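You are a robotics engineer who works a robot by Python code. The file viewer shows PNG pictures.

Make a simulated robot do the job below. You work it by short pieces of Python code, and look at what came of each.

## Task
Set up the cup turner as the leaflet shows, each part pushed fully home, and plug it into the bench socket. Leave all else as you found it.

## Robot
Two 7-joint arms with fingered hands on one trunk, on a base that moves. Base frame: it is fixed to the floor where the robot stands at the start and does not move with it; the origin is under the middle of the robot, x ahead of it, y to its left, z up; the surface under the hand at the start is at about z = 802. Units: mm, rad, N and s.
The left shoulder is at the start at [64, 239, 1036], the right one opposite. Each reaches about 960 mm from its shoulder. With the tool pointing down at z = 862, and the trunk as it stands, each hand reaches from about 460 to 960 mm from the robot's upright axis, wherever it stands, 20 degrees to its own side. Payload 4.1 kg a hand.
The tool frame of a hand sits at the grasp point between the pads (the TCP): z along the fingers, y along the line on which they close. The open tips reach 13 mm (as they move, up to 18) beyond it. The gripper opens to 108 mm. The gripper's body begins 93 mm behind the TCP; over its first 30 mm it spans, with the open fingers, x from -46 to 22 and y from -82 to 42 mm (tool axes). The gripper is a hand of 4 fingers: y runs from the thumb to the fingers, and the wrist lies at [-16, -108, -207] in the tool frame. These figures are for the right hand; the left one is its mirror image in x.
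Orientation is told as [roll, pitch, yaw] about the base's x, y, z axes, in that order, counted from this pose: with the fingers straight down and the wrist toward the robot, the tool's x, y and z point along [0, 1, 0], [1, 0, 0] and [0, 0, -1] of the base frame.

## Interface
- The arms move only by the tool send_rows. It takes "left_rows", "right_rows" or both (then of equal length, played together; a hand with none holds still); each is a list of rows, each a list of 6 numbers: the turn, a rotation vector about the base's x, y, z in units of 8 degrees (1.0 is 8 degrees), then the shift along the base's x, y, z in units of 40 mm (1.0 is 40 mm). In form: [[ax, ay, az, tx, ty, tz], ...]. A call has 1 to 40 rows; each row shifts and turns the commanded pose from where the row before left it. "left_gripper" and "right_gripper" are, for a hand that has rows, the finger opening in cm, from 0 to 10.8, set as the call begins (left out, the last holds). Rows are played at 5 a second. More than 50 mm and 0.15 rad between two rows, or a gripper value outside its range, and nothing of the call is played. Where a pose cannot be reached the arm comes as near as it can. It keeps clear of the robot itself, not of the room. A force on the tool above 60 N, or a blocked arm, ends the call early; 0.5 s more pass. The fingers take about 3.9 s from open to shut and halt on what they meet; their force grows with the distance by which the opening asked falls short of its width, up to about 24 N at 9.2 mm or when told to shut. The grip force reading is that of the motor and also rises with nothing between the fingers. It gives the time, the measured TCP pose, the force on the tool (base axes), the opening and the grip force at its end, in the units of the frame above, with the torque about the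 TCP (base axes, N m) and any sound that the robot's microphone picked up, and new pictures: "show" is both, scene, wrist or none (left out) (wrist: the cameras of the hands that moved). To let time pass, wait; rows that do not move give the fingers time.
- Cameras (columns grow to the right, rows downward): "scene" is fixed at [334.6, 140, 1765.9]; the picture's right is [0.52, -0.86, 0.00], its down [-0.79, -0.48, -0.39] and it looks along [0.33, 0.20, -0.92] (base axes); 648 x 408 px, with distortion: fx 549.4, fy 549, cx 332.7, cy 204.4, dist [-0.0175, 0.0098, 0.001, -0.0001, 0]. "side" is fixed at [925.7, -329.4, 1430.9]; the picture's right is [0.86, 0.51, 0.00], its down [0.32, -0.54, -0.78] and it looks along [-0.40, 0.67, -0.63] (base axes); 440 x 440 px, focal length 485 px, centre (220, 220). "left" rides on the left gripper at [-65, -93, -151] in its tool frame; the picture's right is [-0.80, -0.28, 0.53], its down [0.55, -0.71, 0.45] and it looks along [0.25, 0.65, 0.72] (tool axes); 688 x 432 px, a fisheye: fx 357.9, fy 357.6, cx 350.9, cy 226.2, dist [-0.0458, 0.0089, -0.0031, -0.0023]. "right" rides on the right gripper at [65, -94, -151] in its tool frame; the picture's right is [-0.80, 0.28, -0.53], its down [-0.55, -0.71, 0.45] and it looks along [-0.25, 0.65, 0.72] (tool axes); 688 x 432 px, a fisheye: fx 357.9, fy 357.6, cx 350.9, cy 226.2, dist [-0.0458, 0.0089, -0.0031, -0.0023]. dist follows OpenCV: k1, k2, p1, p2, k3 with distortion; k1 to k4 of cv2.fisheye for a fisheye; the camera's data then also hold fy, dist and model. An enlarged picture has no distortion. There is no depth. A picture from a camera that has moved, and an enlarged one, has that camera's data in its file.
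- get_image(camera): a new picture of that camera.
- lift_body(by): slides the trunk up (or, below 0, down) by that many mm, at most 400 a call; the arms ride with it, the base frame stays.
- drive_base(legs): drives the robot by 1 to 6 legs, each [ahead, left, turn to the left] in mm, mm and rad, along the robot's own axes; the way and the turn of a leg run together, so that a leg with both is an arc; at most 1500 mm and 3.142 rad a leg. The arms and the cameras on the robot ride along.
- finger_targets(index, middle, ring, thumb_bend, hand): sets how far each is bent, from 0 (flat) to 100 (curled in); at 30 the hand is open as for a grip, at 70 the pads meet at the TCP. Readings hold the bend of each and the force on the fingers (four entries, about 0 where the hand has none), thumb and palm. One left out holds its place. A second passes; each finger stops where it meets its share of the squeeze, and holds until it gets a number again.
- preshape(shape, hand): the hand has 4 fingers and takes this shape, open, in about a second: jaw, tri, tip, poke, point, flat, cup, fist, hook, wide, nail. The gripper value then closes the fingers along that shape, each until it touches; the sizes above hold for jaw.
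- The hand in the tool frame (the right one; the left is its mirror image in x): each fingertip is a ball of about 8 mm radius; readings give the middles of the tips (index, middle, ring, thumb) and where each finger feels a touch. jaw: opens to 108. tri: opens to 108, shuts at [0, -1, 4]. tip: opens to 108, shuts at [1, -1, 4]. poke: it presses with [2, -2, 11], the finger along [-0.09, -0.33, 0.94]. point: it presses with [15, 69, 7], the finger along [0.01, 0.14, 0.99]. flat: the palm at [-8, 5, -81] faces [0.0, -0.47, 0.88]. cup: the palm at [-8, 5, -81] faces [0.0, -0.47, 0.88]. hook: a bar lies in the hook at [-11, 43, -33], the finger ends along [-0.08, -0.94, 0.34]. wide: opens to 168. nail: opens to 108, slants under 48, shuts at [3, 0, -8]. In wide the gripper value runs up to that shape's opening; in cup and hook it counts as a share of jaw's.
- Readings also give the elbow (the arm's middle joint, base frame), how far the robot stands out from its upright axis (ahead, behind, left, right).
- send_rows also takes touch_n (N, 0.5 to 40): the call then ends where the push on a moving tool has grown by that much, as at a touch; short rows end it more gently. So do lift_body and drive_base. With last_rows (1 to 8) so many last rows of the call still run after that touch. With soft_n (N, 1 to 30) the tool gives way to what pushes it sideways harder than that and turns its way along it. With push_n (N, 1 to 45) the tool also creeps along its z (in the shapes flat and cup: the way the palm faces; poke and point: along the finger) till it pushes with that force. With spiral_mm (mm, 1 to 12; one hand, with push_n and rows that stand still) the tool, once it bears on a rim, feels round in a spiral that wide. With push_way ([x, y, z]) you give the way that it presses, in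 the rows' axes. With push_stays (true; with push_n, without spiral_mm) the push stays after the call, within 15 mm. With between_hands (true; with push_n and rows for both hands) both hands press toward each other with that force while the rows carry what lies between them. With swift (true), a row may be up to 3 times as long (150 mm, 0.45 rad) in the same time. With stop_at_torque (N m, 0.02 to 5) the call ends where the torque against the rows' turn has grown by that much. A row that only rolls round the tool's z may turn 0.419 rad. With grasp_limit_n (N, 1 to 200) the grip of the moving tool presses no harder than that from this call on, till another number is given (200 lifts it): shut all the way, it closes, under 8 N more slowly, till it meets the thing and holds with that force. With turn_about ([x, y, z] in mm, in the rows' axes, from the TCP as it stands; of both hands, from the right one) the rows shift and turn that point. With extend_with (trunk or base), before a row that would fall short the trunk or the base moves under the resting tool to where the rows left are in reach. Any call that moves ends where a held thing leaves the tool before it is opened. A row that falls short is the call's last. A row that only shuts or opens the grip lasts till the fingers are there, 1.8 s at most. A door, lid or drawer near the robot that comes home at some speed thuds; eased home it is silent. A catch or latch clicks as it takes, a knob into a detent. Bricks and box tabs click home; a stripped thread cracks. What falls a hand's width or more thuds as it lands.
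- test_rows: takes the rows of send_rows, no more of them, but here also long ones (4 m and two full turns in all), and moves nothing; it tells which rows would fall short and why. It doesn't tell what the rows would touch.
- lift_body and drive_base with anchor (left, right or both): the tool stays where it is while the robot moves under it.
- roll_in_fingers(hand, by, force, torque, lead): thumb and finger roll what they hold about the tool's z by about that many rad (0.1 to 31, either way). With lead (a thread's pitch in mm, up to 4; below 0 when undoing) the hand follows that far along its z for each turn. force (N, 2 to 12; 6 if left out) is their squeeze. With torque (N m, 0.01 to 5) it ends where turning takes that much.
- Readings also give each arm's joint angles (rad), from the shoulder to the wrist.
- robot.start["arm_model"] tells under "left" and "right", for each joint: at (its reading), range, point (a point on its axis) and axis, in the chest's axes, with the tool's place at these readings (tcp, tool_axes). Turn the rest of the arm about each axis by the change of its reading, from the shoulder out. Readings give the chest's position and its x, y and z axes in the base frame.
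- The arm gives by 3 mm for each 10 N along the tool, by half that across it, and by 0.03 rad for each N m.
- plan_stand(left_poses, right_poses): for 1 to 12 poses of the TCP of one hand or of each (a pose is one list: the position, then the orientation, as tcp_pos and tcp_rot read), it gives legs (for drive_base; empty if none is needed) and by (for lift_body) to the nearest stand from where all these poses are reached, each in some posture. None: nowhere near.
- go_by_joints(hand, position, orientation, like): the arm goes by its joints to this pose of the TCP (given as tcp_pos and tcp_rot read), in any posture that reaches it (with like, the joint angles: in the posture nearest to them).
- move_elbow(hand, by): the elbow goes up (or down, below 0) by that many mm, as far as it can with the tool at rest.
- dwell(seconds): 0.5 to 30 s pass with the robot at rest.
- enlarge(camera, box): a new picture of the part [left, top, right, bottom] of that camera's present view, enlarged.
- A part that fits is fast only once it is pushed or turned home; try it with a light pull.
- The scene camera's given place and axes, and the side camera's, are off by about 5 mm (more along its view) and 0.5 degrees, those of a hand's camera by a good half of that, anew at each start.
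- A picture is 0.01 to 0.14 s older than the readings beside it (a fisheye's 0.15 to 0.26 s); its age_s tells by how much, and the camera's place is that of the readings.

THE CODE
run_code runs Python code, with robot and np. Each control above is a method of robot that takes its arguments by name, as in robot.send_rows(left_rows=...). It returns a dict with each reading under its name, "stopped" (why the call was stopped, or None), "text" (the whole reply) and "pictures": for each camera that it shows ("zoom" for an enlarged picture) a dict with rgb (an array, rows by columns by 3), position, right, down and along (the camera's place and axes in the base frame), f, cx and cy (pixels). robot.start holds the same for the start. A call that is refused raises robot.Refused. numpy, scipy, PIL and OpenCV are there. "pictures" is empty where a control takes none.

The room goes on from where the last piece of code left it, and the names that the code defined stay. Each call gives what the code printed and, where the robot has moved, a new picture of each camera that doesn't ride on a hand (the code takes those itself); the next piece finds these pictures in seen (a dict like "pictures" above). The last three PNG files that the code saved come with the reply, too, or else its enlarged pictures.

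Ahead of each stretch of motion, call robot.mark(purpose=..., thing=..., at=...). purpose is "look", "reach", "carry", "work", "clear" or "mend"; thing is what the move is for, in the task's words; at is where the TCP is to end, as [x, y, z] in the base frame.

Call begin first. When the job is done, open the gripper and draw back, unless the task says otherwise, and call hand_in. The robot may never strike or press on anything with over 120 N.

Request:
begin()

```text
The code runs in /workdir/runs/start0.
clock: 0.0
left_tcp_pos: [381.5, 556.1, 1049.0]
left_tcp_rot: [-0.002, 0.0, -0.001]
left_wrist_force: [0.6, -0.8, -0.7]
left_wrist_torque: [0.03, 0.01, 0.03]
left_grip_width: 107.5
left_grip_force: 0.1
left_shape: jaw
left_bend: [30.0, 30.0, 30.0, 30.0]
left_finger forces: [0.0, 0.0, 0.0, 0.1, 0.0, 0.0]
left_fingertips: [[-9.6, 60.7, 4.1], [10.1, 61.7, 4.3], [27.8, 61.5, -0.4], [7.2, -61.0, 1.8]]
left_joint angles: [-0.265, 1.419, 1.098, 2.183, 1.651, -1.756, 0.44]
left_elbow: [43.0, 621.8, 1011.1]
right_tcp_pos: [553.8, 92.5, 1052.2]
right_tcp_rot: [-0.001, 0.001, 0.001]
right_wrist_force: [0.5, 0.3, 0.4]
right_wrist_torque: [-0.02, -0.01, 0.03]
right_grip_width: 108.0
right_grip_force: 0.1
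right_shape: jaw
right_bend: [30.0, 30.0, 30.0, 30.0]
right_finger forces: [0.0, 0.0, 0.0, 0.0, 0.1, 0.1]
right_fingertips: [[8.6, 61.3, 4.3], [-10.3, 61.8, 4.1], [-27.7, 62.6, 0.1], [-6.9, -61.1, 1.4]]
right_joint angles: [1.895, 0.545, -1.086, 1.564, -1.84, 1.721, -1.765]
right_elbow: [442.7, -251.8, 1212.8]
trunk travel left (down, up): [-542.0, 398.0]
robot x, y, heading: [-1.3, -1.6, 0.0]
stands out: [636.0, 289.0, 691.0, 321.0]
chest position: [3.4, 3.4, 1035.3]
chest axes: [[1.0, 0.0, -0.003], [0.0, 1.0, -0.0024], [0.003, 0.0024, 1.0]]
at 0 s; pictures: scene, side
```

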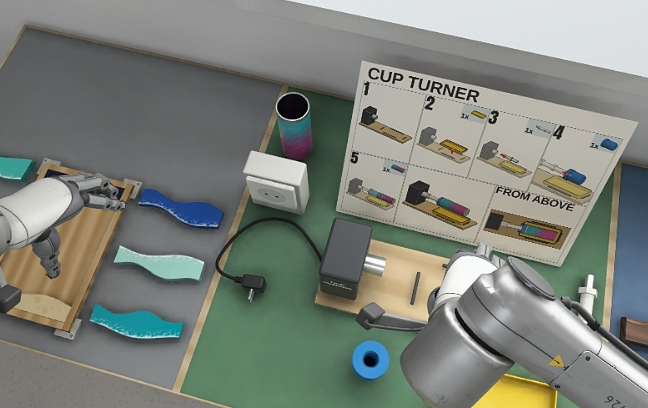

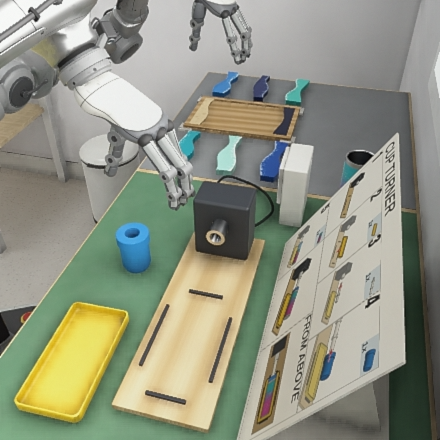

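```python
from PIL import Image
def save(r,name,key=None):
    p=r['pictures']; k=key or list(p)[0]
    Image.fromarray(p[k]['rgb']).save(name); return p[k]
z1=save(robot.enlarge(camera='scene',box=[330,50,640,270]),'a.png')
z2=save(robot.enlarge(camera='scene',box=[345,75,495,175]),'b.png')
z3=save(robot.enlarge(camera='scene',box=[470,105,630,210]),'c.png')
print(z1['rgb'].shape, {k:v for k,v in z1.items() if k!='rgb'})
print(robot.start.keys()); print(robot.start['arm_model'])
```

```text
(411, 648, 3) {'position': array([ 334.6,  140. , 1765.9]), 'right': array([ 0.517, -0.856,  0.   ]), 'down': array([-0.79  , -0.4772, -0.385 ]), 'along': array([ 0.3296,  0.1991, -0.9229]), 'f': 1018.5, 'cx': 39.8, 'cy': 288.5, 'age_s': 0.043}
dict_keys(['stopped', 'text', 'clock', 'left_tcp_pos', 'left_tcp_rot', 'left_wrist_force', 'left_wrist_torque', 'left_grip_width', 'left_grip_force', 'left_shape', 'left_bend', 'left_finger forces', 'left_fingertips', 'left_joint angles', 'left_elbow', 'right_tcp_pos', 'right_tcp_rot', 'right_wrist_force', 'right_wrist_torque', 'right_grip_width', 'right_grip_force', 'right_shape', 'right_bend', 'right_finger forces', 'right_fingertips', 'right_joint angles', 'right_elbow', 'trunk travel left (down, up)', 'robot x, y, heading', 'stands out', 'chest position', 'chest axes', 'pictures', 'arm_model'])
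{'left': {'at': [-0.26494, 1.4186, 1.09729, 2.18376, 1.65195, -1.75615, 0.44052], 'range': [[-1.15192, 2.96706], [-0.40143, 2.56563], [-2.56563, 2.56563], [0.03491, 2.51327], [-2.86234, 2.86234], [-2.00713, 2.00713], [-3.00197, 3.00197]], 'point': [[66.9, 163.2, 0.9], [61.2, 236.6, 1.8], [48.1, 349.6, -13.7], [38.0, 619.0, -26.5], [109.7, 603.0, 55.7], [265.4, 567.2, 226.3], [298.8, 567.4, 182.5]], 'axis': [[0.0009, -0.9546, -0.2978], [0.9658, 0.078, -0.2471], [0.114, -0.9843, 0.135], [0.7535, -0.0029, -0.6575], [-0.5952, 0.4218, -0.684], [-0.3395, -0.9035, -0.2618], [-0.6062, -0.0027, 0.7953]], 'slides': [False, False, False, False, False, False, False], 'tcp': [374.8, 551.7, 19.9], 'tool_axes': [[0.0004, 1.0, 0.0037], [1.0, -0.0005, 0.0055], [0.0055, 0.0037, -1.0]]}, 'right': {'at': [1.89508, 0.54454, -1.08612, 1.56347, -1.84028, 1.72159, -1.76488], 'range': [[-1.15192, 2.96706], [-0.40143, 2.56563], [-2.56563, 2.56563], [0.03491, 2.51327], [-2.86234, 2.86234], [-2.00713, 2.00713], [-3.00197, 3.00197]], 'point': [[66.9, -168.1, 0.1], [87.5, -233.3, 27.4], [193.0, -249.5, 69.8], [440.9, -256.6, 176.2], [476.2, -158.9, 213.0], [438.9, 71.4, 227.9], [472.2, 71.6, 184.1]], 'axis': [[-0.0009, -0.956, 0.2933], [0.3213, -0.278, -0.9052], [0.9186, -0.1408, 0.3693], [-0.3915, -0.1968, 0.8989], [0.0605, 0.9692, 0.2386], [-0.7808, 0.1949, -0.5936], [0.6057, 0.0031, -0.7957]], 'slides': [False, False, False, False, False, False, False], 'tcp': [548.2, 88.4, 21.5], 'tool_axes': [[-0.0002, 1.0, 0.0037], [1.0, 0.0001, 0.0049], [0.0049, 0.0037, -1.0]]}}
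at 0 s; pictures: a.png, b.png, c.png
```

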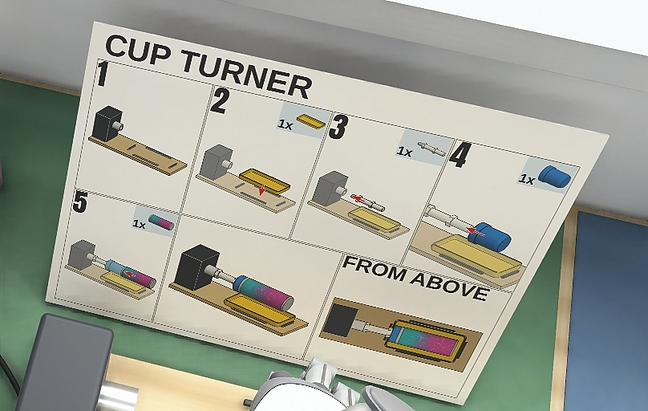

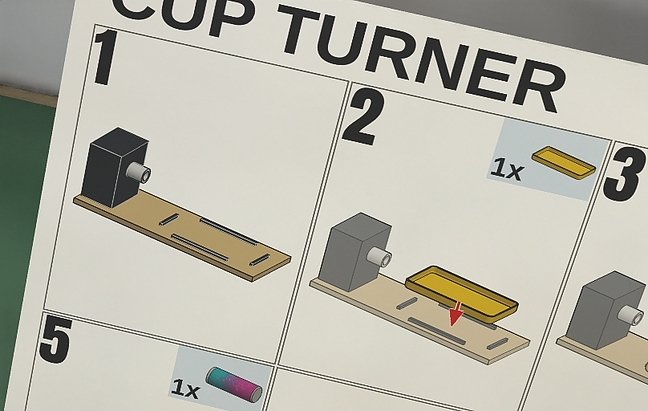

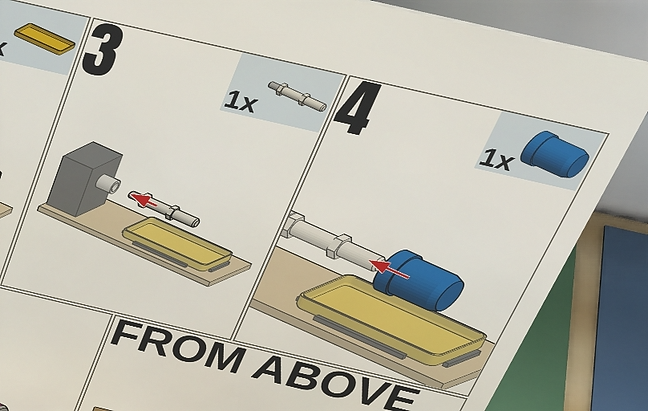

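```python
z1=save(robot.enlarge(camera='scene',box=[475,115,565,185]),'a.png')
z2=save(robot.enlarge(camera='scene',box=[340,150,490,240]),'b.png')
z3=save(robot.enlarge(camera='scene',box=[475,185,585,260]),'c.png')
```

```text
at 0 s; pictures: a.png, b.png, c.png
```

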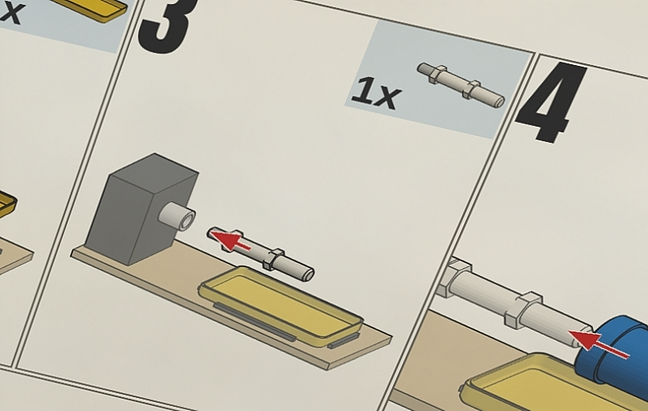

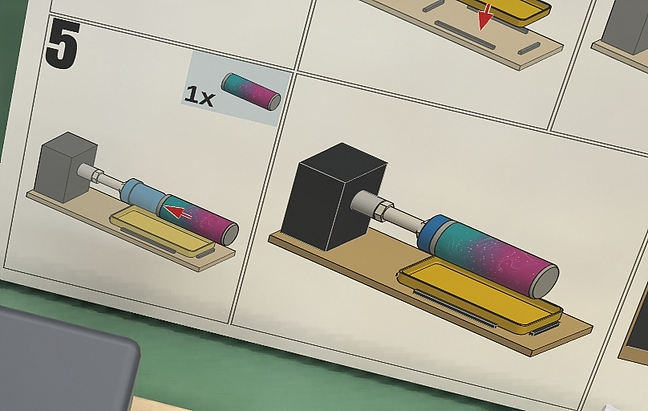

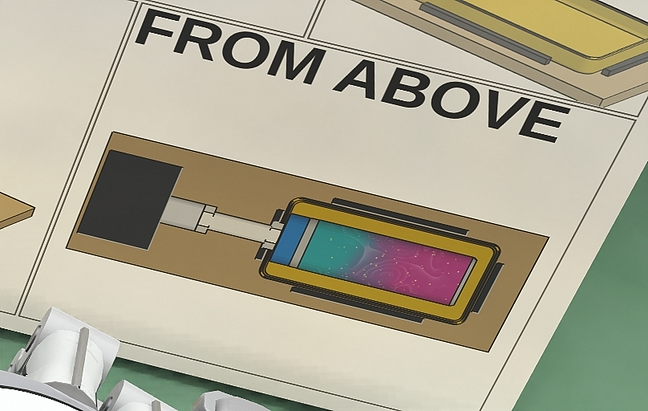

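```python
z1=save(robot.enlarge(camera='scene',box=[540,260,640,340]),'a.png')
z2=save(robot.enlarge(camera='scene',box=[200,80,360,220]),'b.png')
z3=save(robot.enlarge(camera='scene',box=[200,205,420,345]),'c.png')
```

```text
at 0 s; pictures: a.png, b.png, c.png
```

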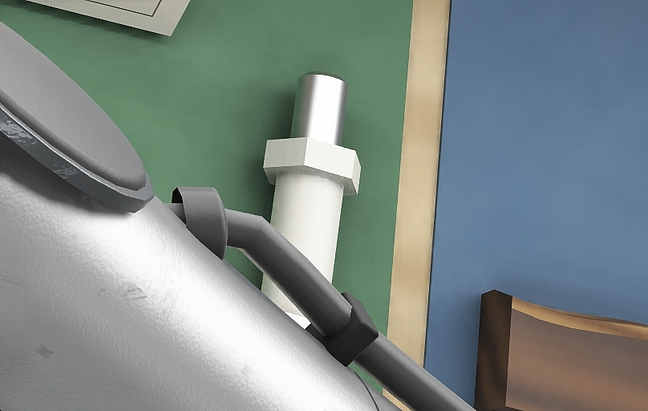

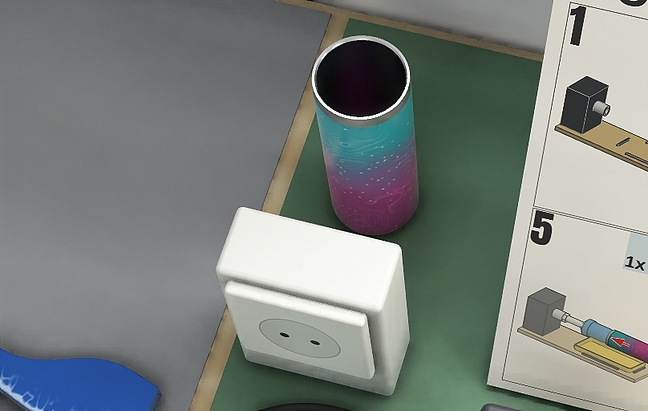

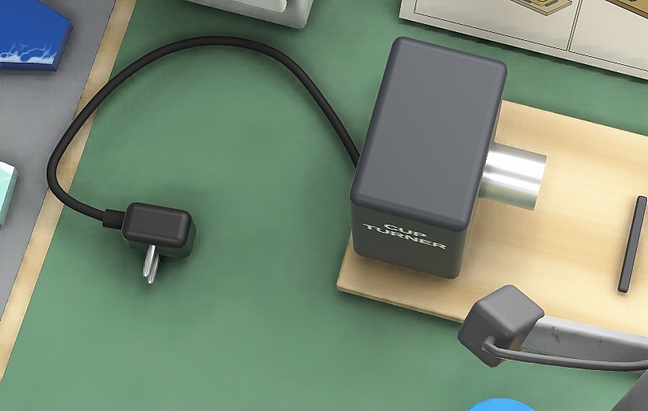

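```python
z1=save(robot.get_image(camera='left'),'a.png')
z2=save(robot.get_image(camera='right'),'b.png')
z3=save(robot.enlarge(camera='side',box=[100,130,330,330]),'c.png')
for z in (z1,z2,z3): print({k:v for k,v in z.items() if k!='rgb'})
```

```text
{'position': array([ 288.5,  491.5, 1200.4]), 'right': array([-0.2833, -0.7993, -0.53  ]), 'down': array([-0.7063,  0.5477, -0.4484]), 'along': array([ 0.6487,  0.2473, -0.7198]), 'f': 357.9, 'cx': 350.9, 'cy': 226.2, 'fy': 357.6, 'dist': array([-0.0458,  0.0089, -0.0031, -0.0023]), 'model': 'fisheye', 'age_s': 0.175}
{'position': array([ 460.7,  157.7, 1204.3]), 'right': array([ 0.2835, -0.7975,  0.5325]), 'down': array([-0.7056, -0.5495, -0.4475]), 'along': array([ 0.6495, -0.2489, -0.7185]), 'f': 357.9, 'cx': 350.9, 'cy': 226.2, 'fy': 357.6, 'dist': array([-0.0458,  0.0089, -0.0031, -0.0023]), 'model': 'fisheye', 'age_s': 0.17}
{'position': array([ 925.7, -329.4, 1430.9]), 'right': array([0.8598, 0.5107, 0.    ]), 'down': array([ 0.3223, -0.5426, -0.7757]), 'along': array([-0.3961,  0.6669, -0.6311]), 'f': 927.3, 'cx': 229.6, 'cy': 200.9, 'age_s': 0.073}
at 0 s; pictures: a.png, b.png, c.png
```

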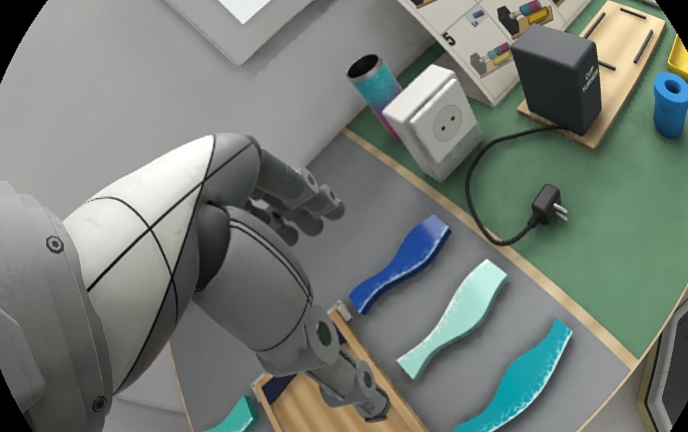

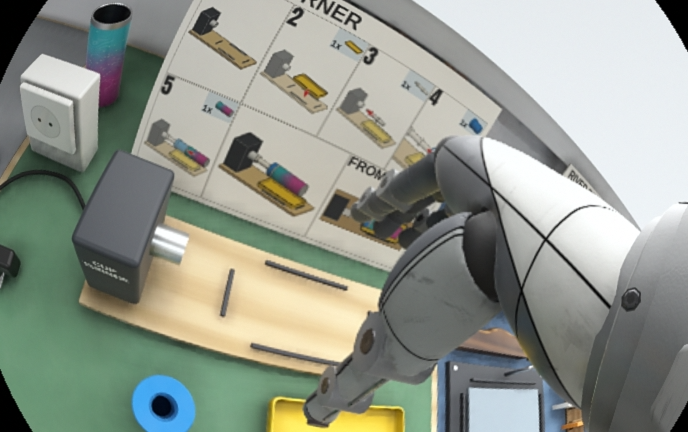

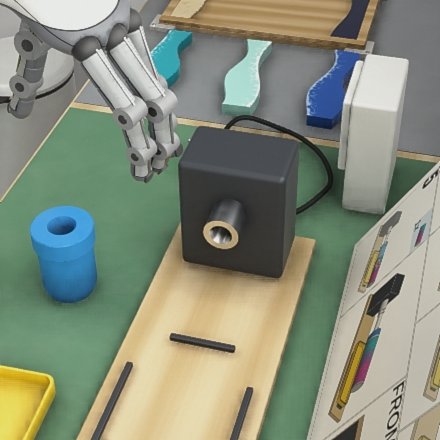

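```python
import cv2
from scipy.spatial.transform import Rotation as Rot
from scipy.optimize import least_squares
np.set_printoptions(precision=2,suppress=True,linewidth=160)
Z={}
def camR(p): 
    return np.array([p['right'],p['down'],p['along']],float)
def ray(p,u,v):
    f=p['f']; fy=p.get('fy',f)
    if 'dist' in p and p['dist'] is not None:
        K=np.array([[f,0,p['cx']],[0,fy,p['cy']],[0,0,1.]])
        pt=np.array([[[u,v]]],float)
        if p.get('model')=='fisheye': x,y=cv2.fisheye.undistortPoints(pt,K,np.array(p['dist'],float))[0,0]
        else: x,y=cv2.undistortPoints(pt,K,np.array(p['dist'],float))[0,0]
    else: x,y=(u-p['cx'])/f,(v-p['cy'])/fy
    d=camR(p).T@np.array([x,y,1.]); return np.array(p['position'],float),d/np.linalg.norm(d)
def proj(p,P):
    P=np.atleast_2d(np.array(P,float)); c=(P-np.array(p['position']))@camR(p).T
    f=p['f']; fy=p.get('fy',f)
    if 'dist' in p and p['dist'] is not None:
        K=np.array([[f,0,p['cx']],[0,fy,p['cy']],[0,0,1.]])
        if p.get('model')=='fisheye': return cv2.fisheye.projectPoints(c[None],np.zeros(3),np.zeros(3),K,np.array(p['dist'],float))[0][0]
        return cv2.projectPoints(c,np.zeros(3),np.zeros(3),K,np.array(p['dist'],float))[0][:,0]
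    return np.c_[p['cx']+f*c[:,0]/c[:,2],p['cy']+fy*c[:,1]/c[:,2]]
def onz(p,u,v,z):
    o,d=ray(p,u,v); return o+d*(z-o[2])/d[2]
def tri(*obs):
    A=np.zeros((3,3));b=np.zeros(3);rs=[]
    for p,u,v in obs:
        o,d=ray(p,u,v); M=np.eye(3)-np.outer(d,d); A+=M;b+=M@o; rs.append((o,M))
    X=np.linalg.solve(A,b); return X,np.array([np.linalg.norm(M@(X-o)) for o,M in rs])
def view(p,name,s=2,grid=True,pts=None,lines=None):
    im=cv2.resize(p['rgb'],None,fx=s,fy=s,interpolation=cv2.INTER_CUBIC).copy()
    H,W=p['rgb'].shape[:2]
    T=lambda q:(int(round((q[0]+.5)*s-.5)),int(round((q[1]+.5)*s-.5)))
    if grid:
        for u in range(0,W,50):
            cv2.putText(im,str(u),(u*s+2,12),0,.4,(255,0,0),1)
            for v in range(0,H,50): cv2.drawMarker(im,T((u,v)),(255,0,0),cv2.MARKER_CROSS,6,1)
        for v in range(50,H,50): cv2.putText(im,str(v),(2,v*s-2),0,.4,(255,0,0),1)
    if pts is not None:
        for q in proj(p,pts):
            if abs(q).max()<1e4: cv2.circle(im,T(q),2,(255,0,255),-1)
    if lines is not None:
        for L in lines:
            q=proj(p,L)
            for a,b in zip(q[:-1],q[1:]):
                if max(abs(a).max(),abs(b).max())<1e4: cv2.line(im,T(a),T(b),(255,0,255),1,cv2.LINE_AA)
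    Image.fromarray(im).save(name)
def zoom(key,cam,box,name=None,s=2,**k):
    p=robot.enlarge(camera=cam,box=[float(b) for b in box])['pictures']['zoom']; Z[key]=p
    if name: view(p,name,s,**k)
    return p
def pic(key,cam,name=None,s=2,**k):
    p=robot.get_image(camera=cam)['pictures'][cam]; Z[key]=p
    if name: view(p,name,s,**k)
    return p
for c in ('scene','side','left','right'): pic(c+'0',c)
zoom('sc_motor','scene',[300,210,460,320],'a.png')
zoom('sd_motor','side',[170,165,290,285],'b.png')
zoom('r_motor','right',[60,140,280,330],'c.png')
print({k:v for k,v in Z['r_motor'].items() if k!='rgb'})
```

```text
{'position': array([ 460.7,  157.7, 1204.3]), 'right': array([ 0.28, -0.8 ,  0.53]), 'down': array([-0.71, -0.55, -0.45]), 'along': array([ 0.65, -0.25, -0.72]), 'f': 710.6, 'cx': 830.8, 'cy': 316.6, 'age_s': 0.17}
at 0 s; pictures: a.png, b.png, c.png
```

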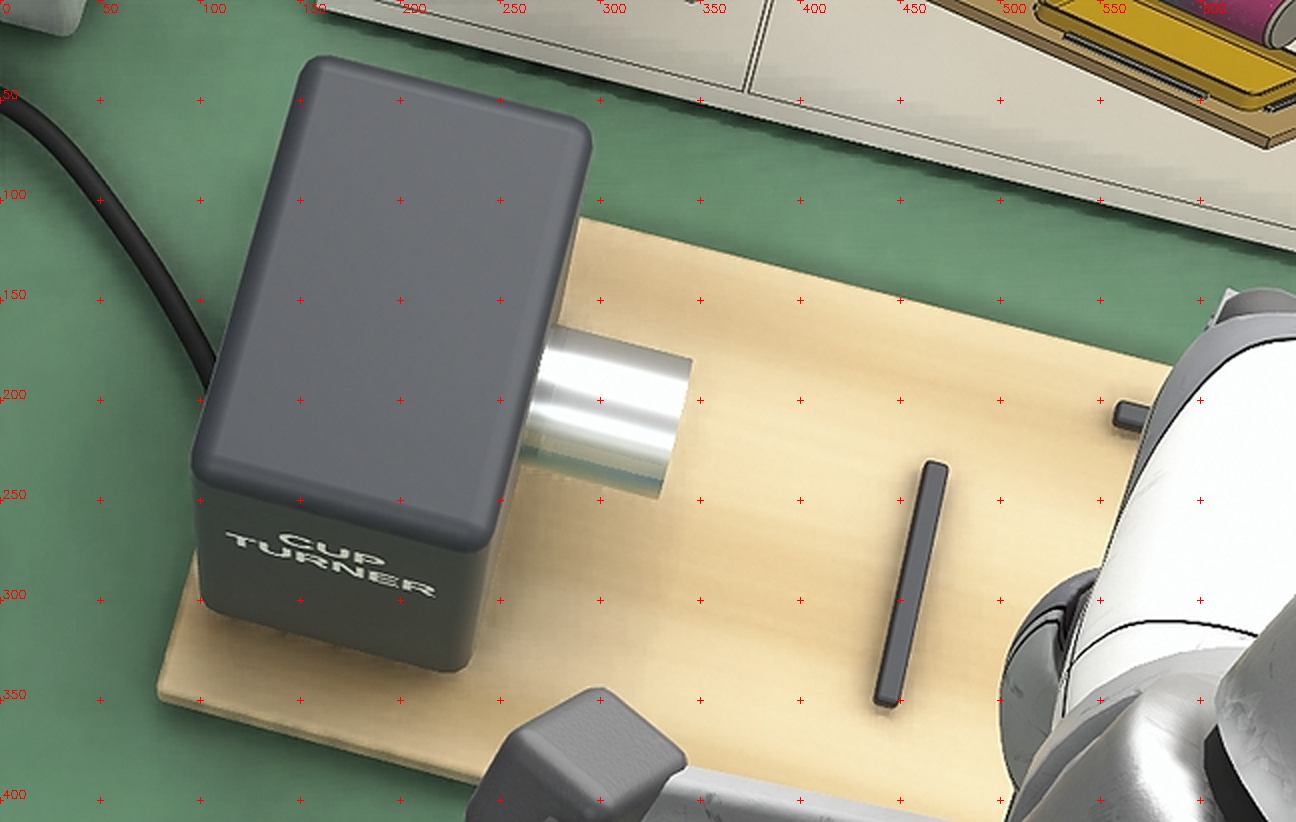

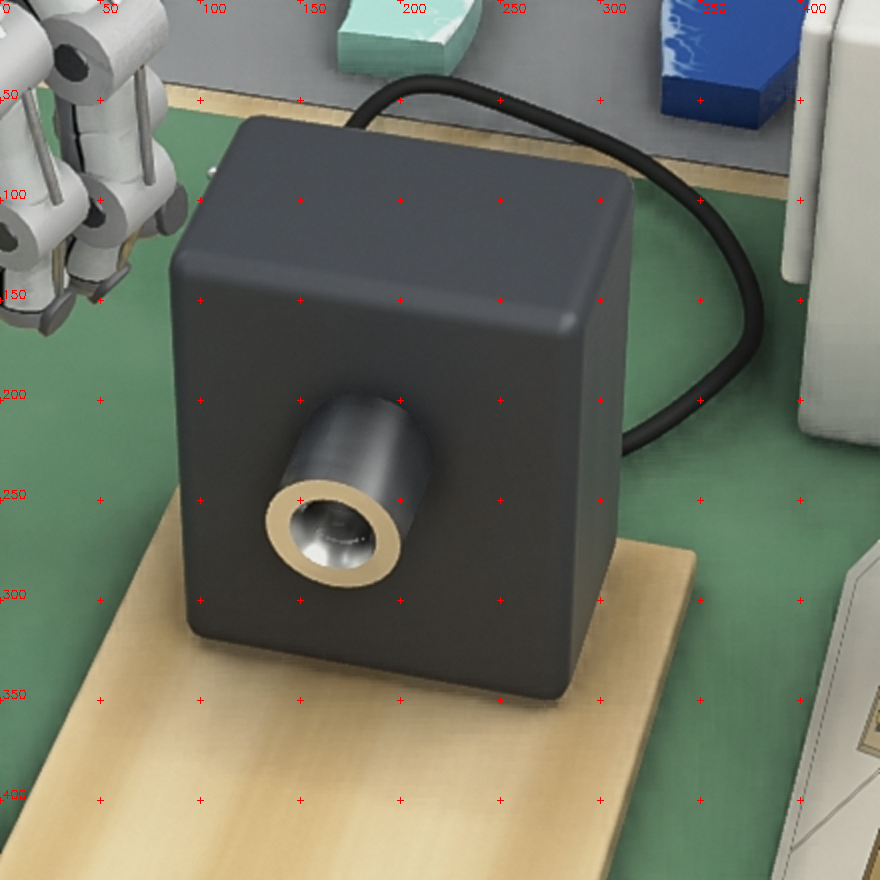

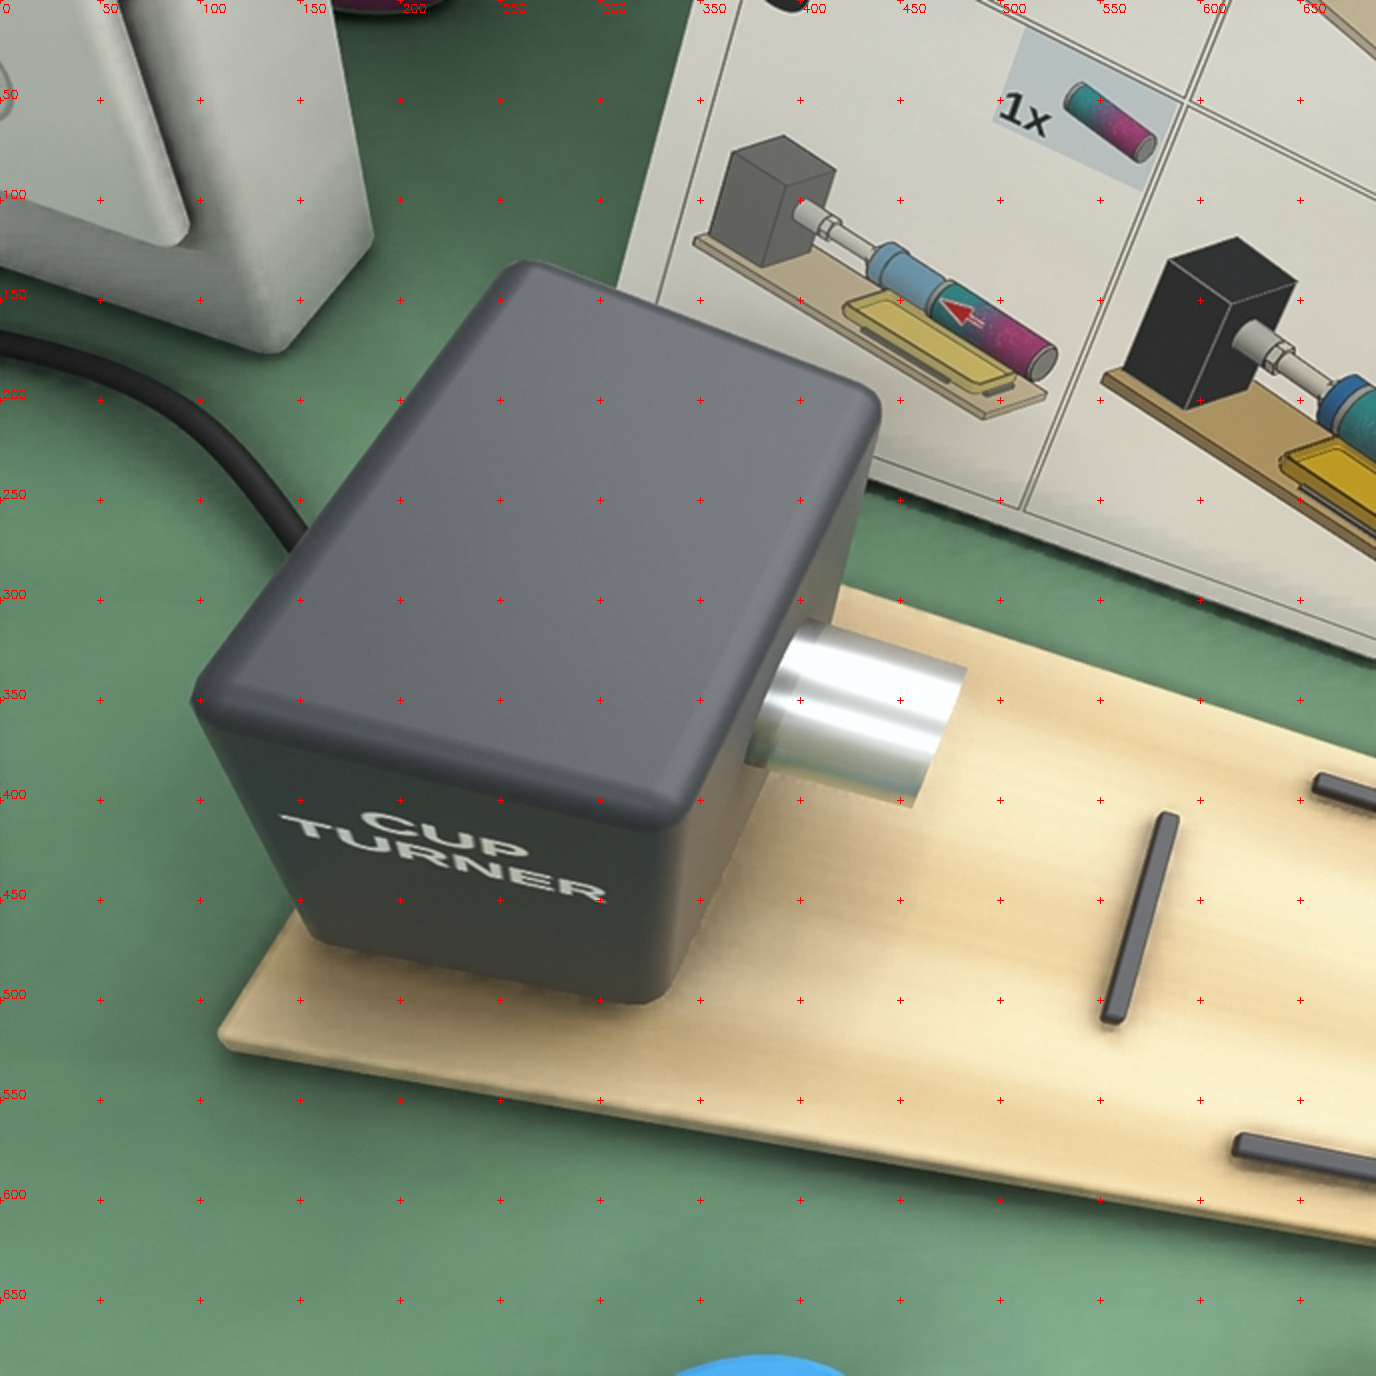

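```python
zoom('sd_board','side',[95,270,265,440],'a.png')
zoom('sd_tray','side',[0,285,150,435],'b.png')
zoom('l_board','left',[500,0,688,160],'c.png')
```

```text
at 0 s; pictures: a.png, b.png, c.png
```

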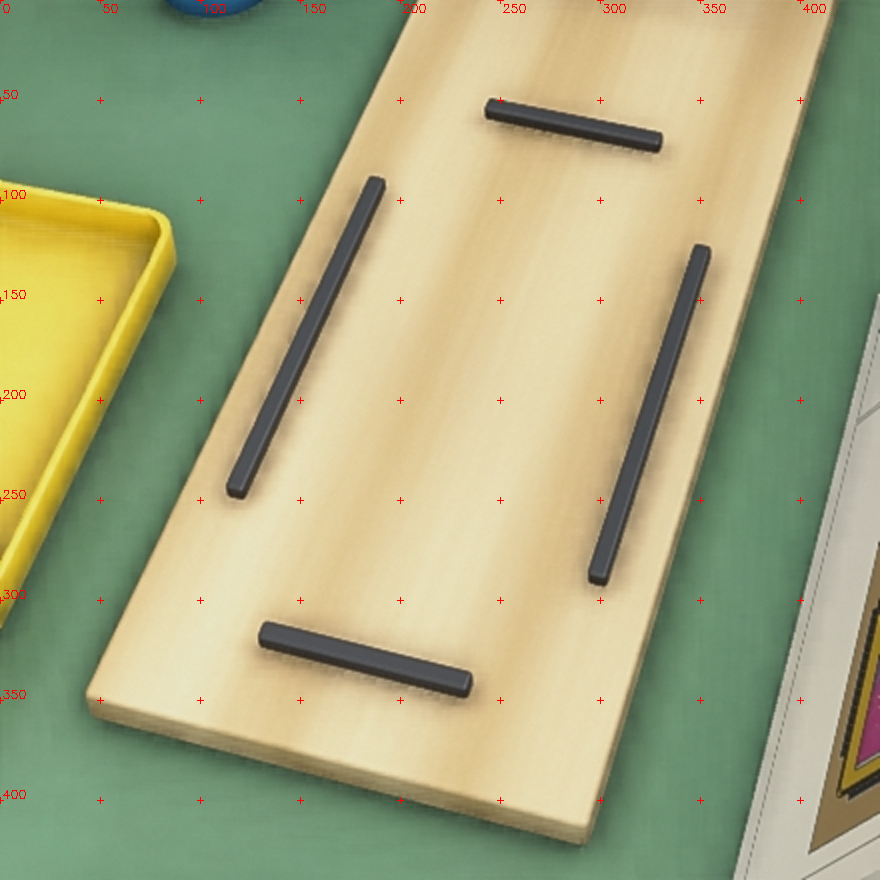

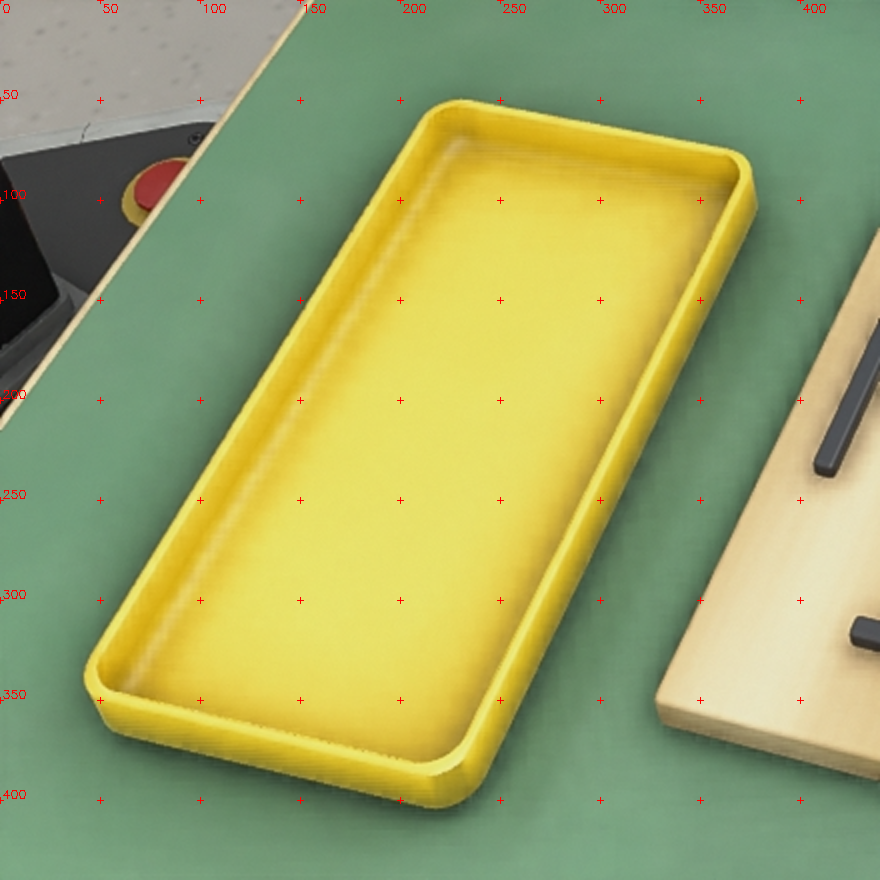

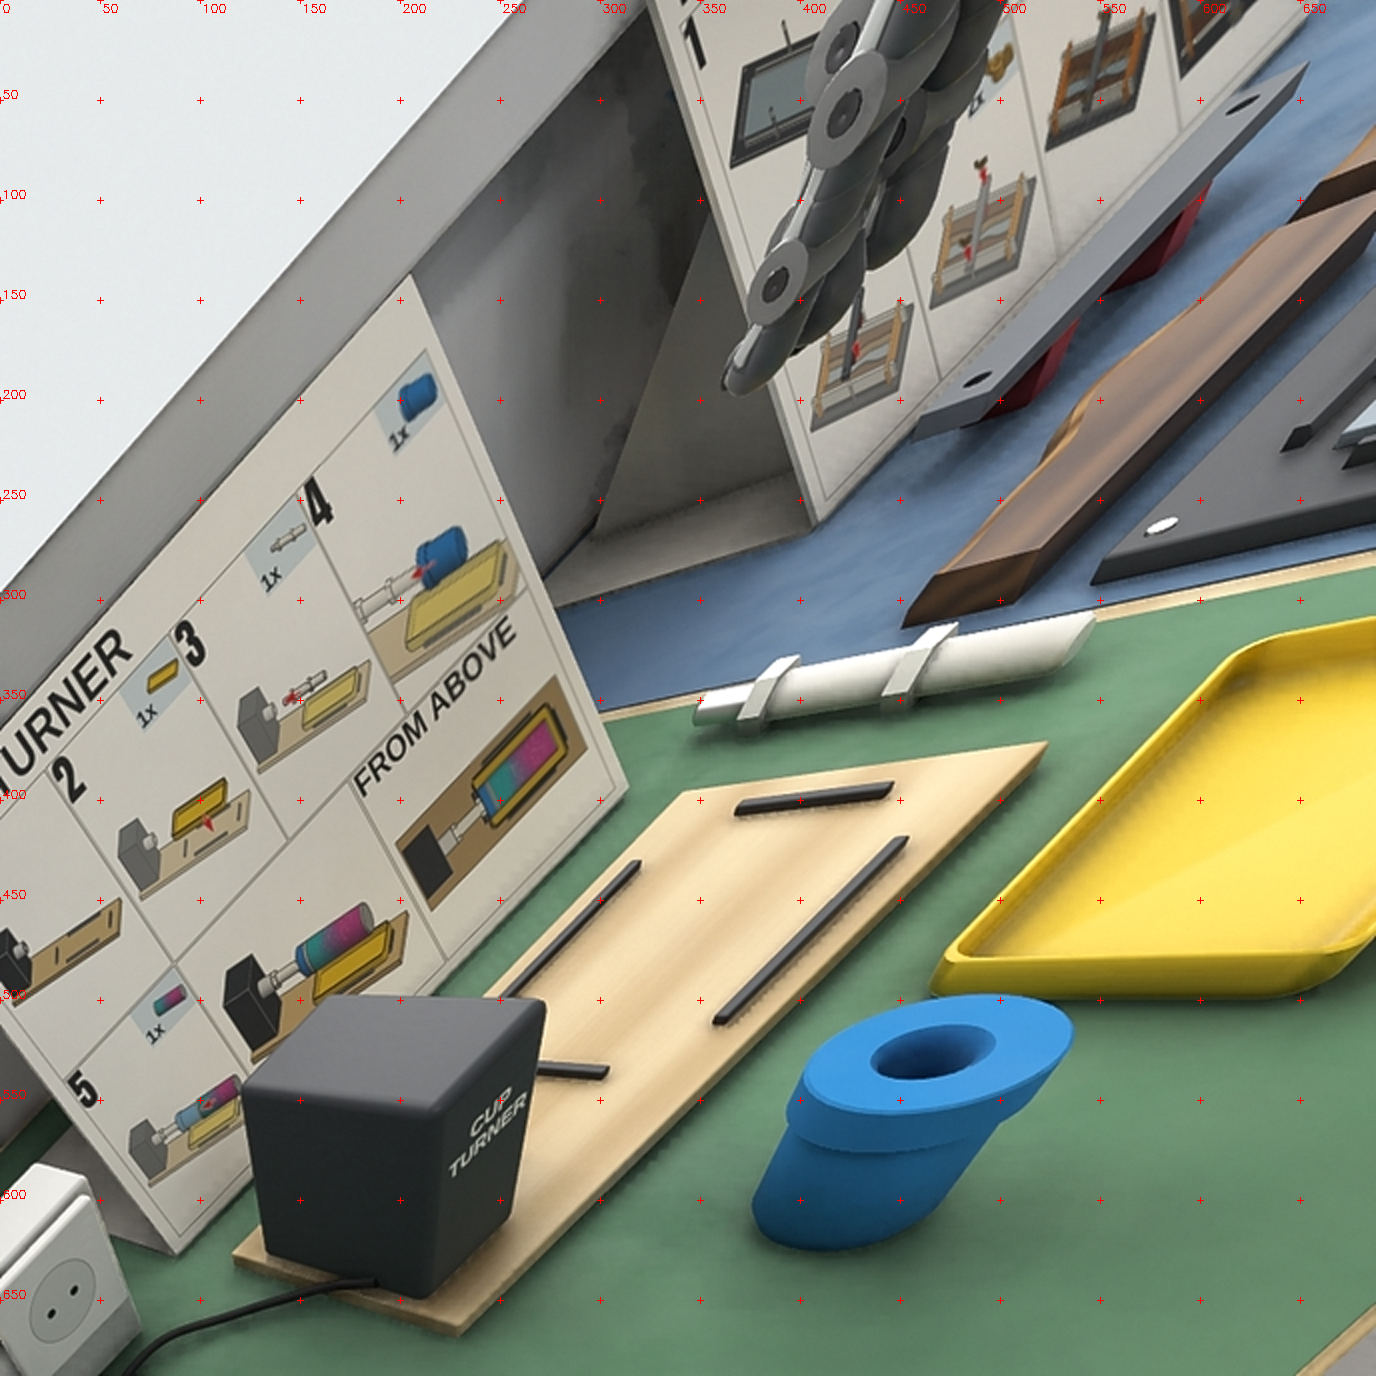

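```python
zoom('sc_sock','scene',[222,145,332,215],'a.png')
zoom('r_sock','right',[10,0,150,180],'b.png')
zoom('l_sock','left',[340,45,490,190],'c.png')
```

```text
at 0 s; pictures: a.png, b.png, c.png
```

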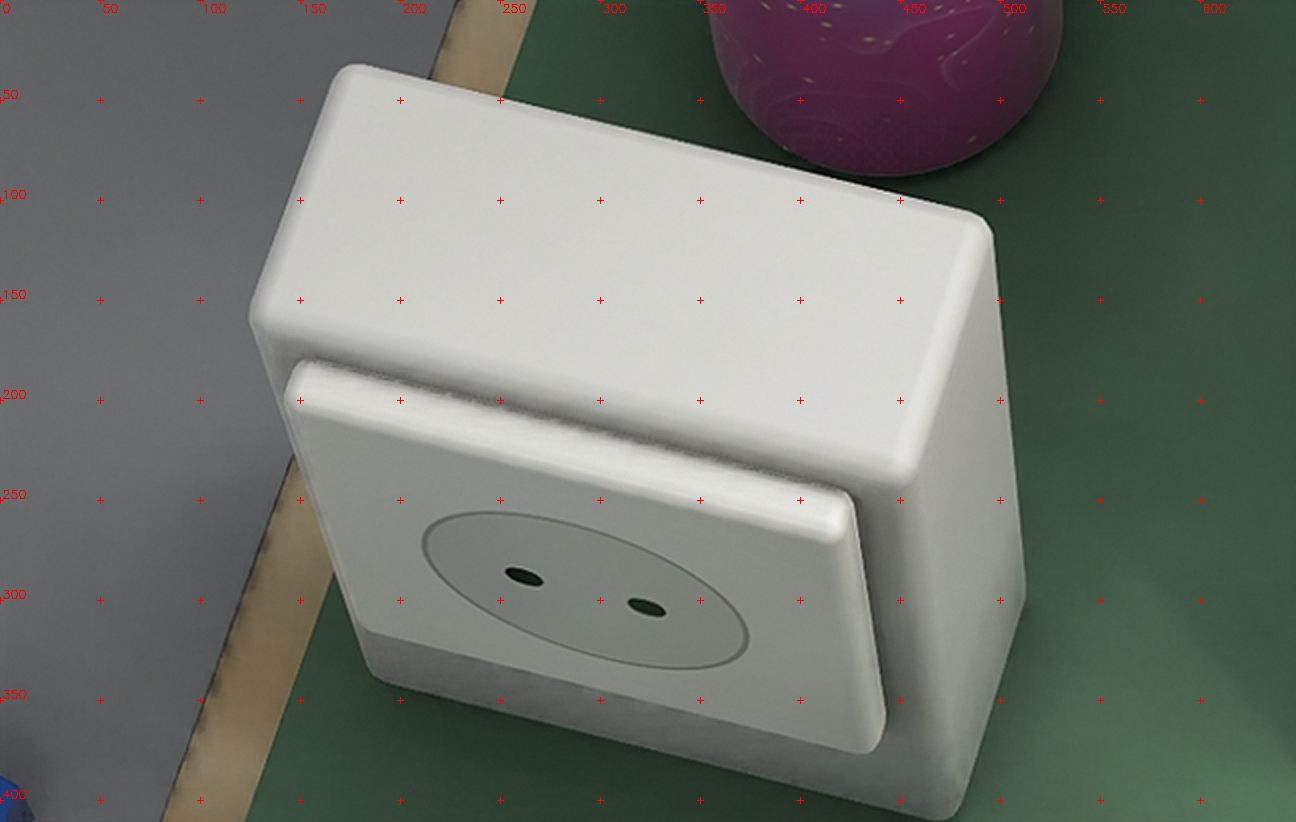

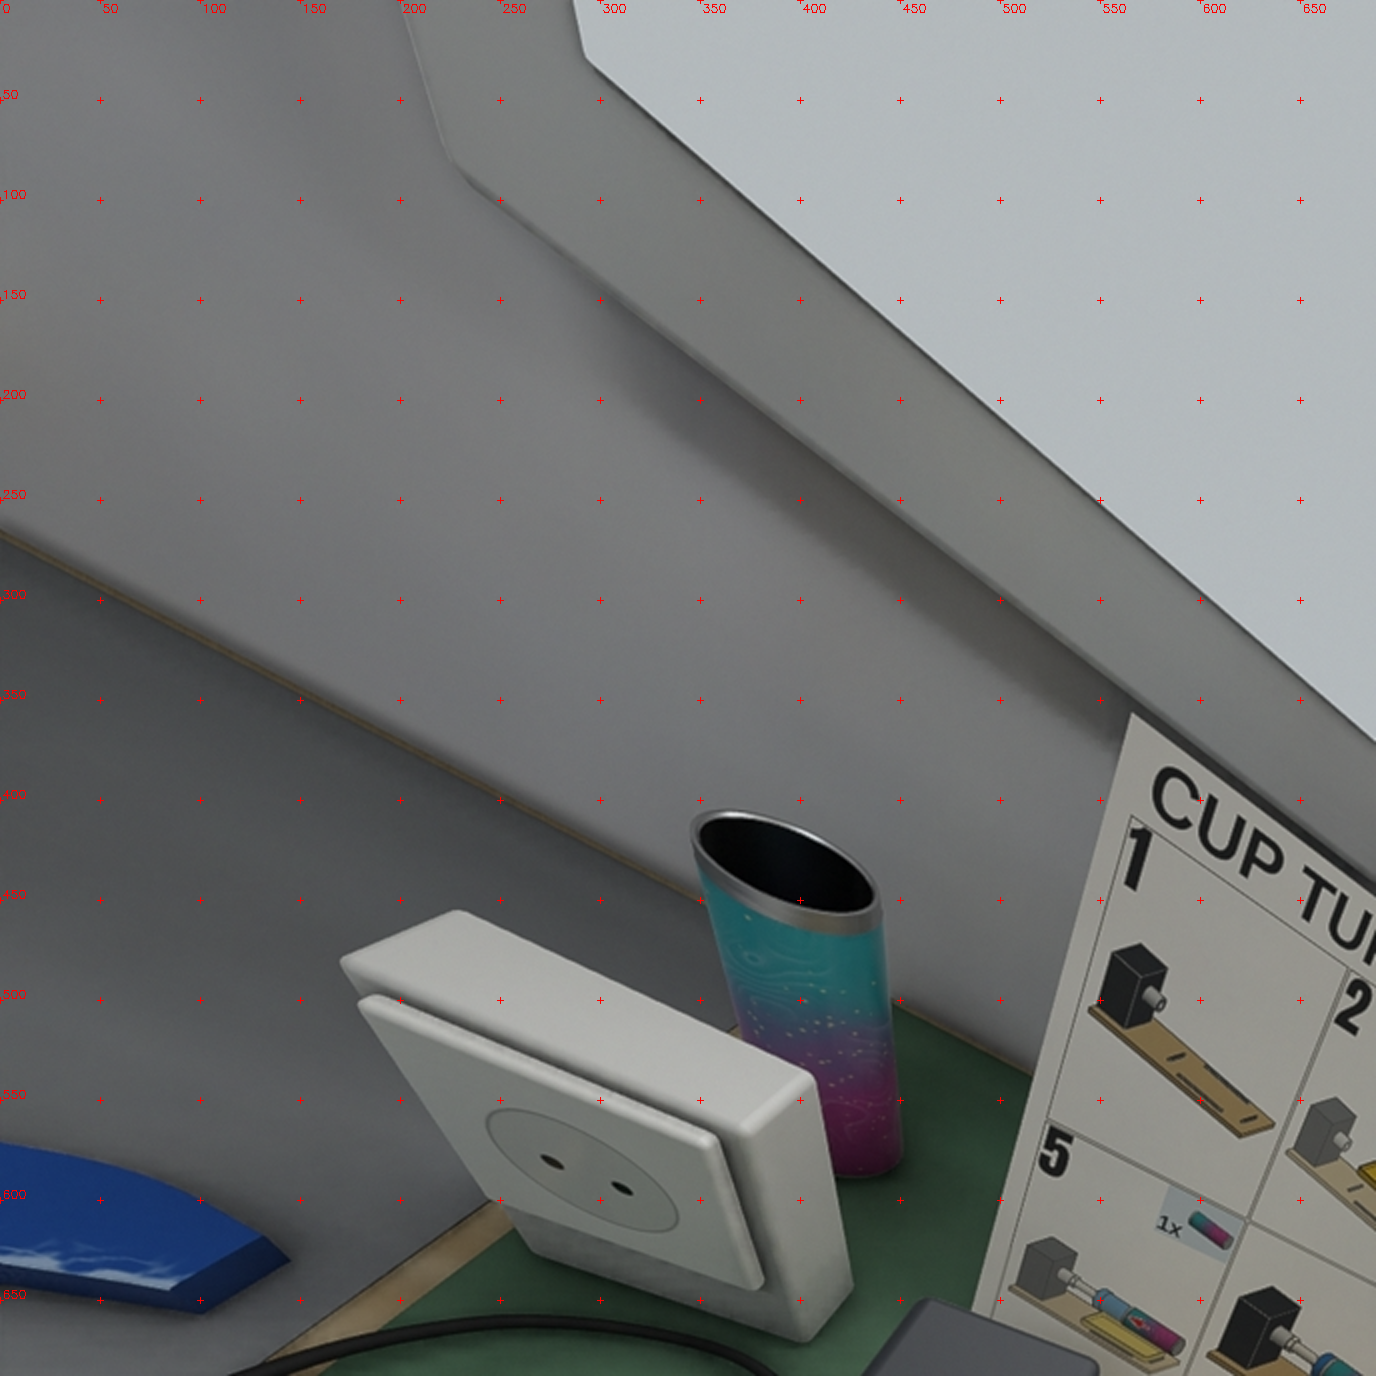

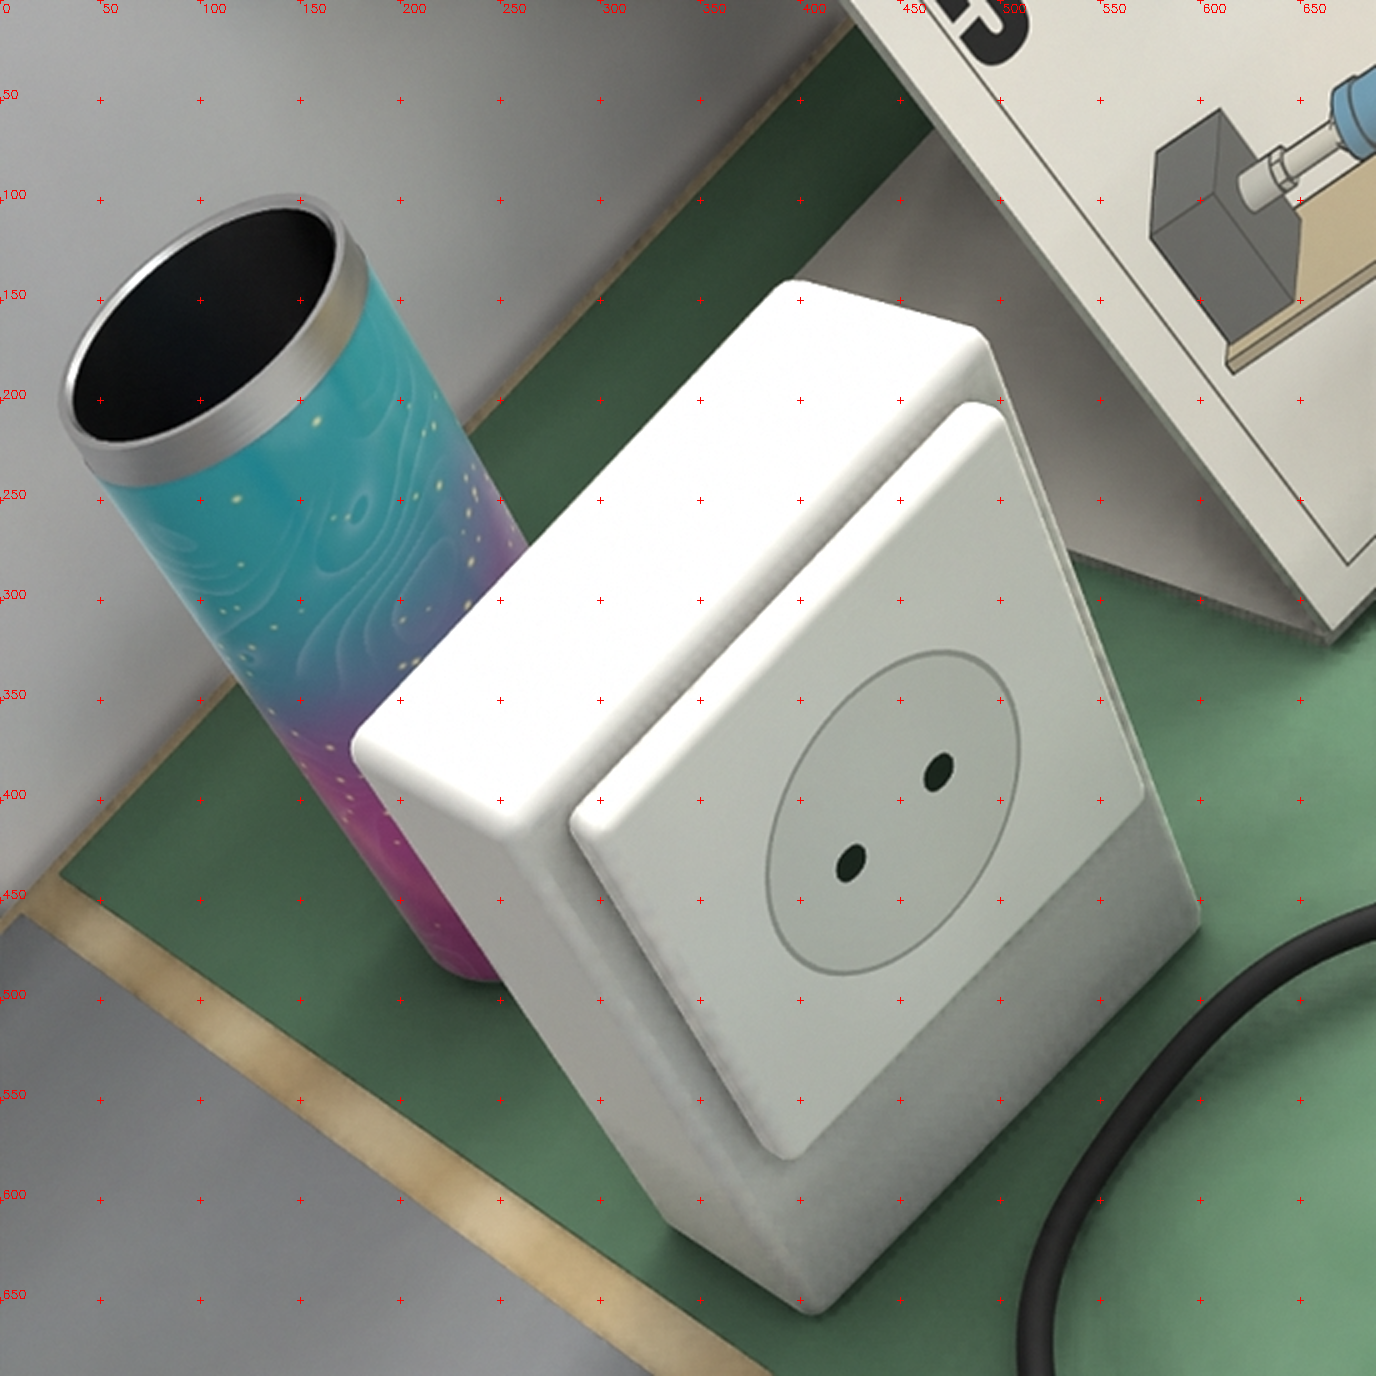

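```python
zoom('sc_plug','scene',[205,255,305,318],'a.png')
zoom('l_plug','left',[500,170,590,250],'b.png')
zoom('sd_foam','side',[95,210,175,290],'c.png')
```

```text
at 0 s; pictures: a.png, b.png, c.png
```

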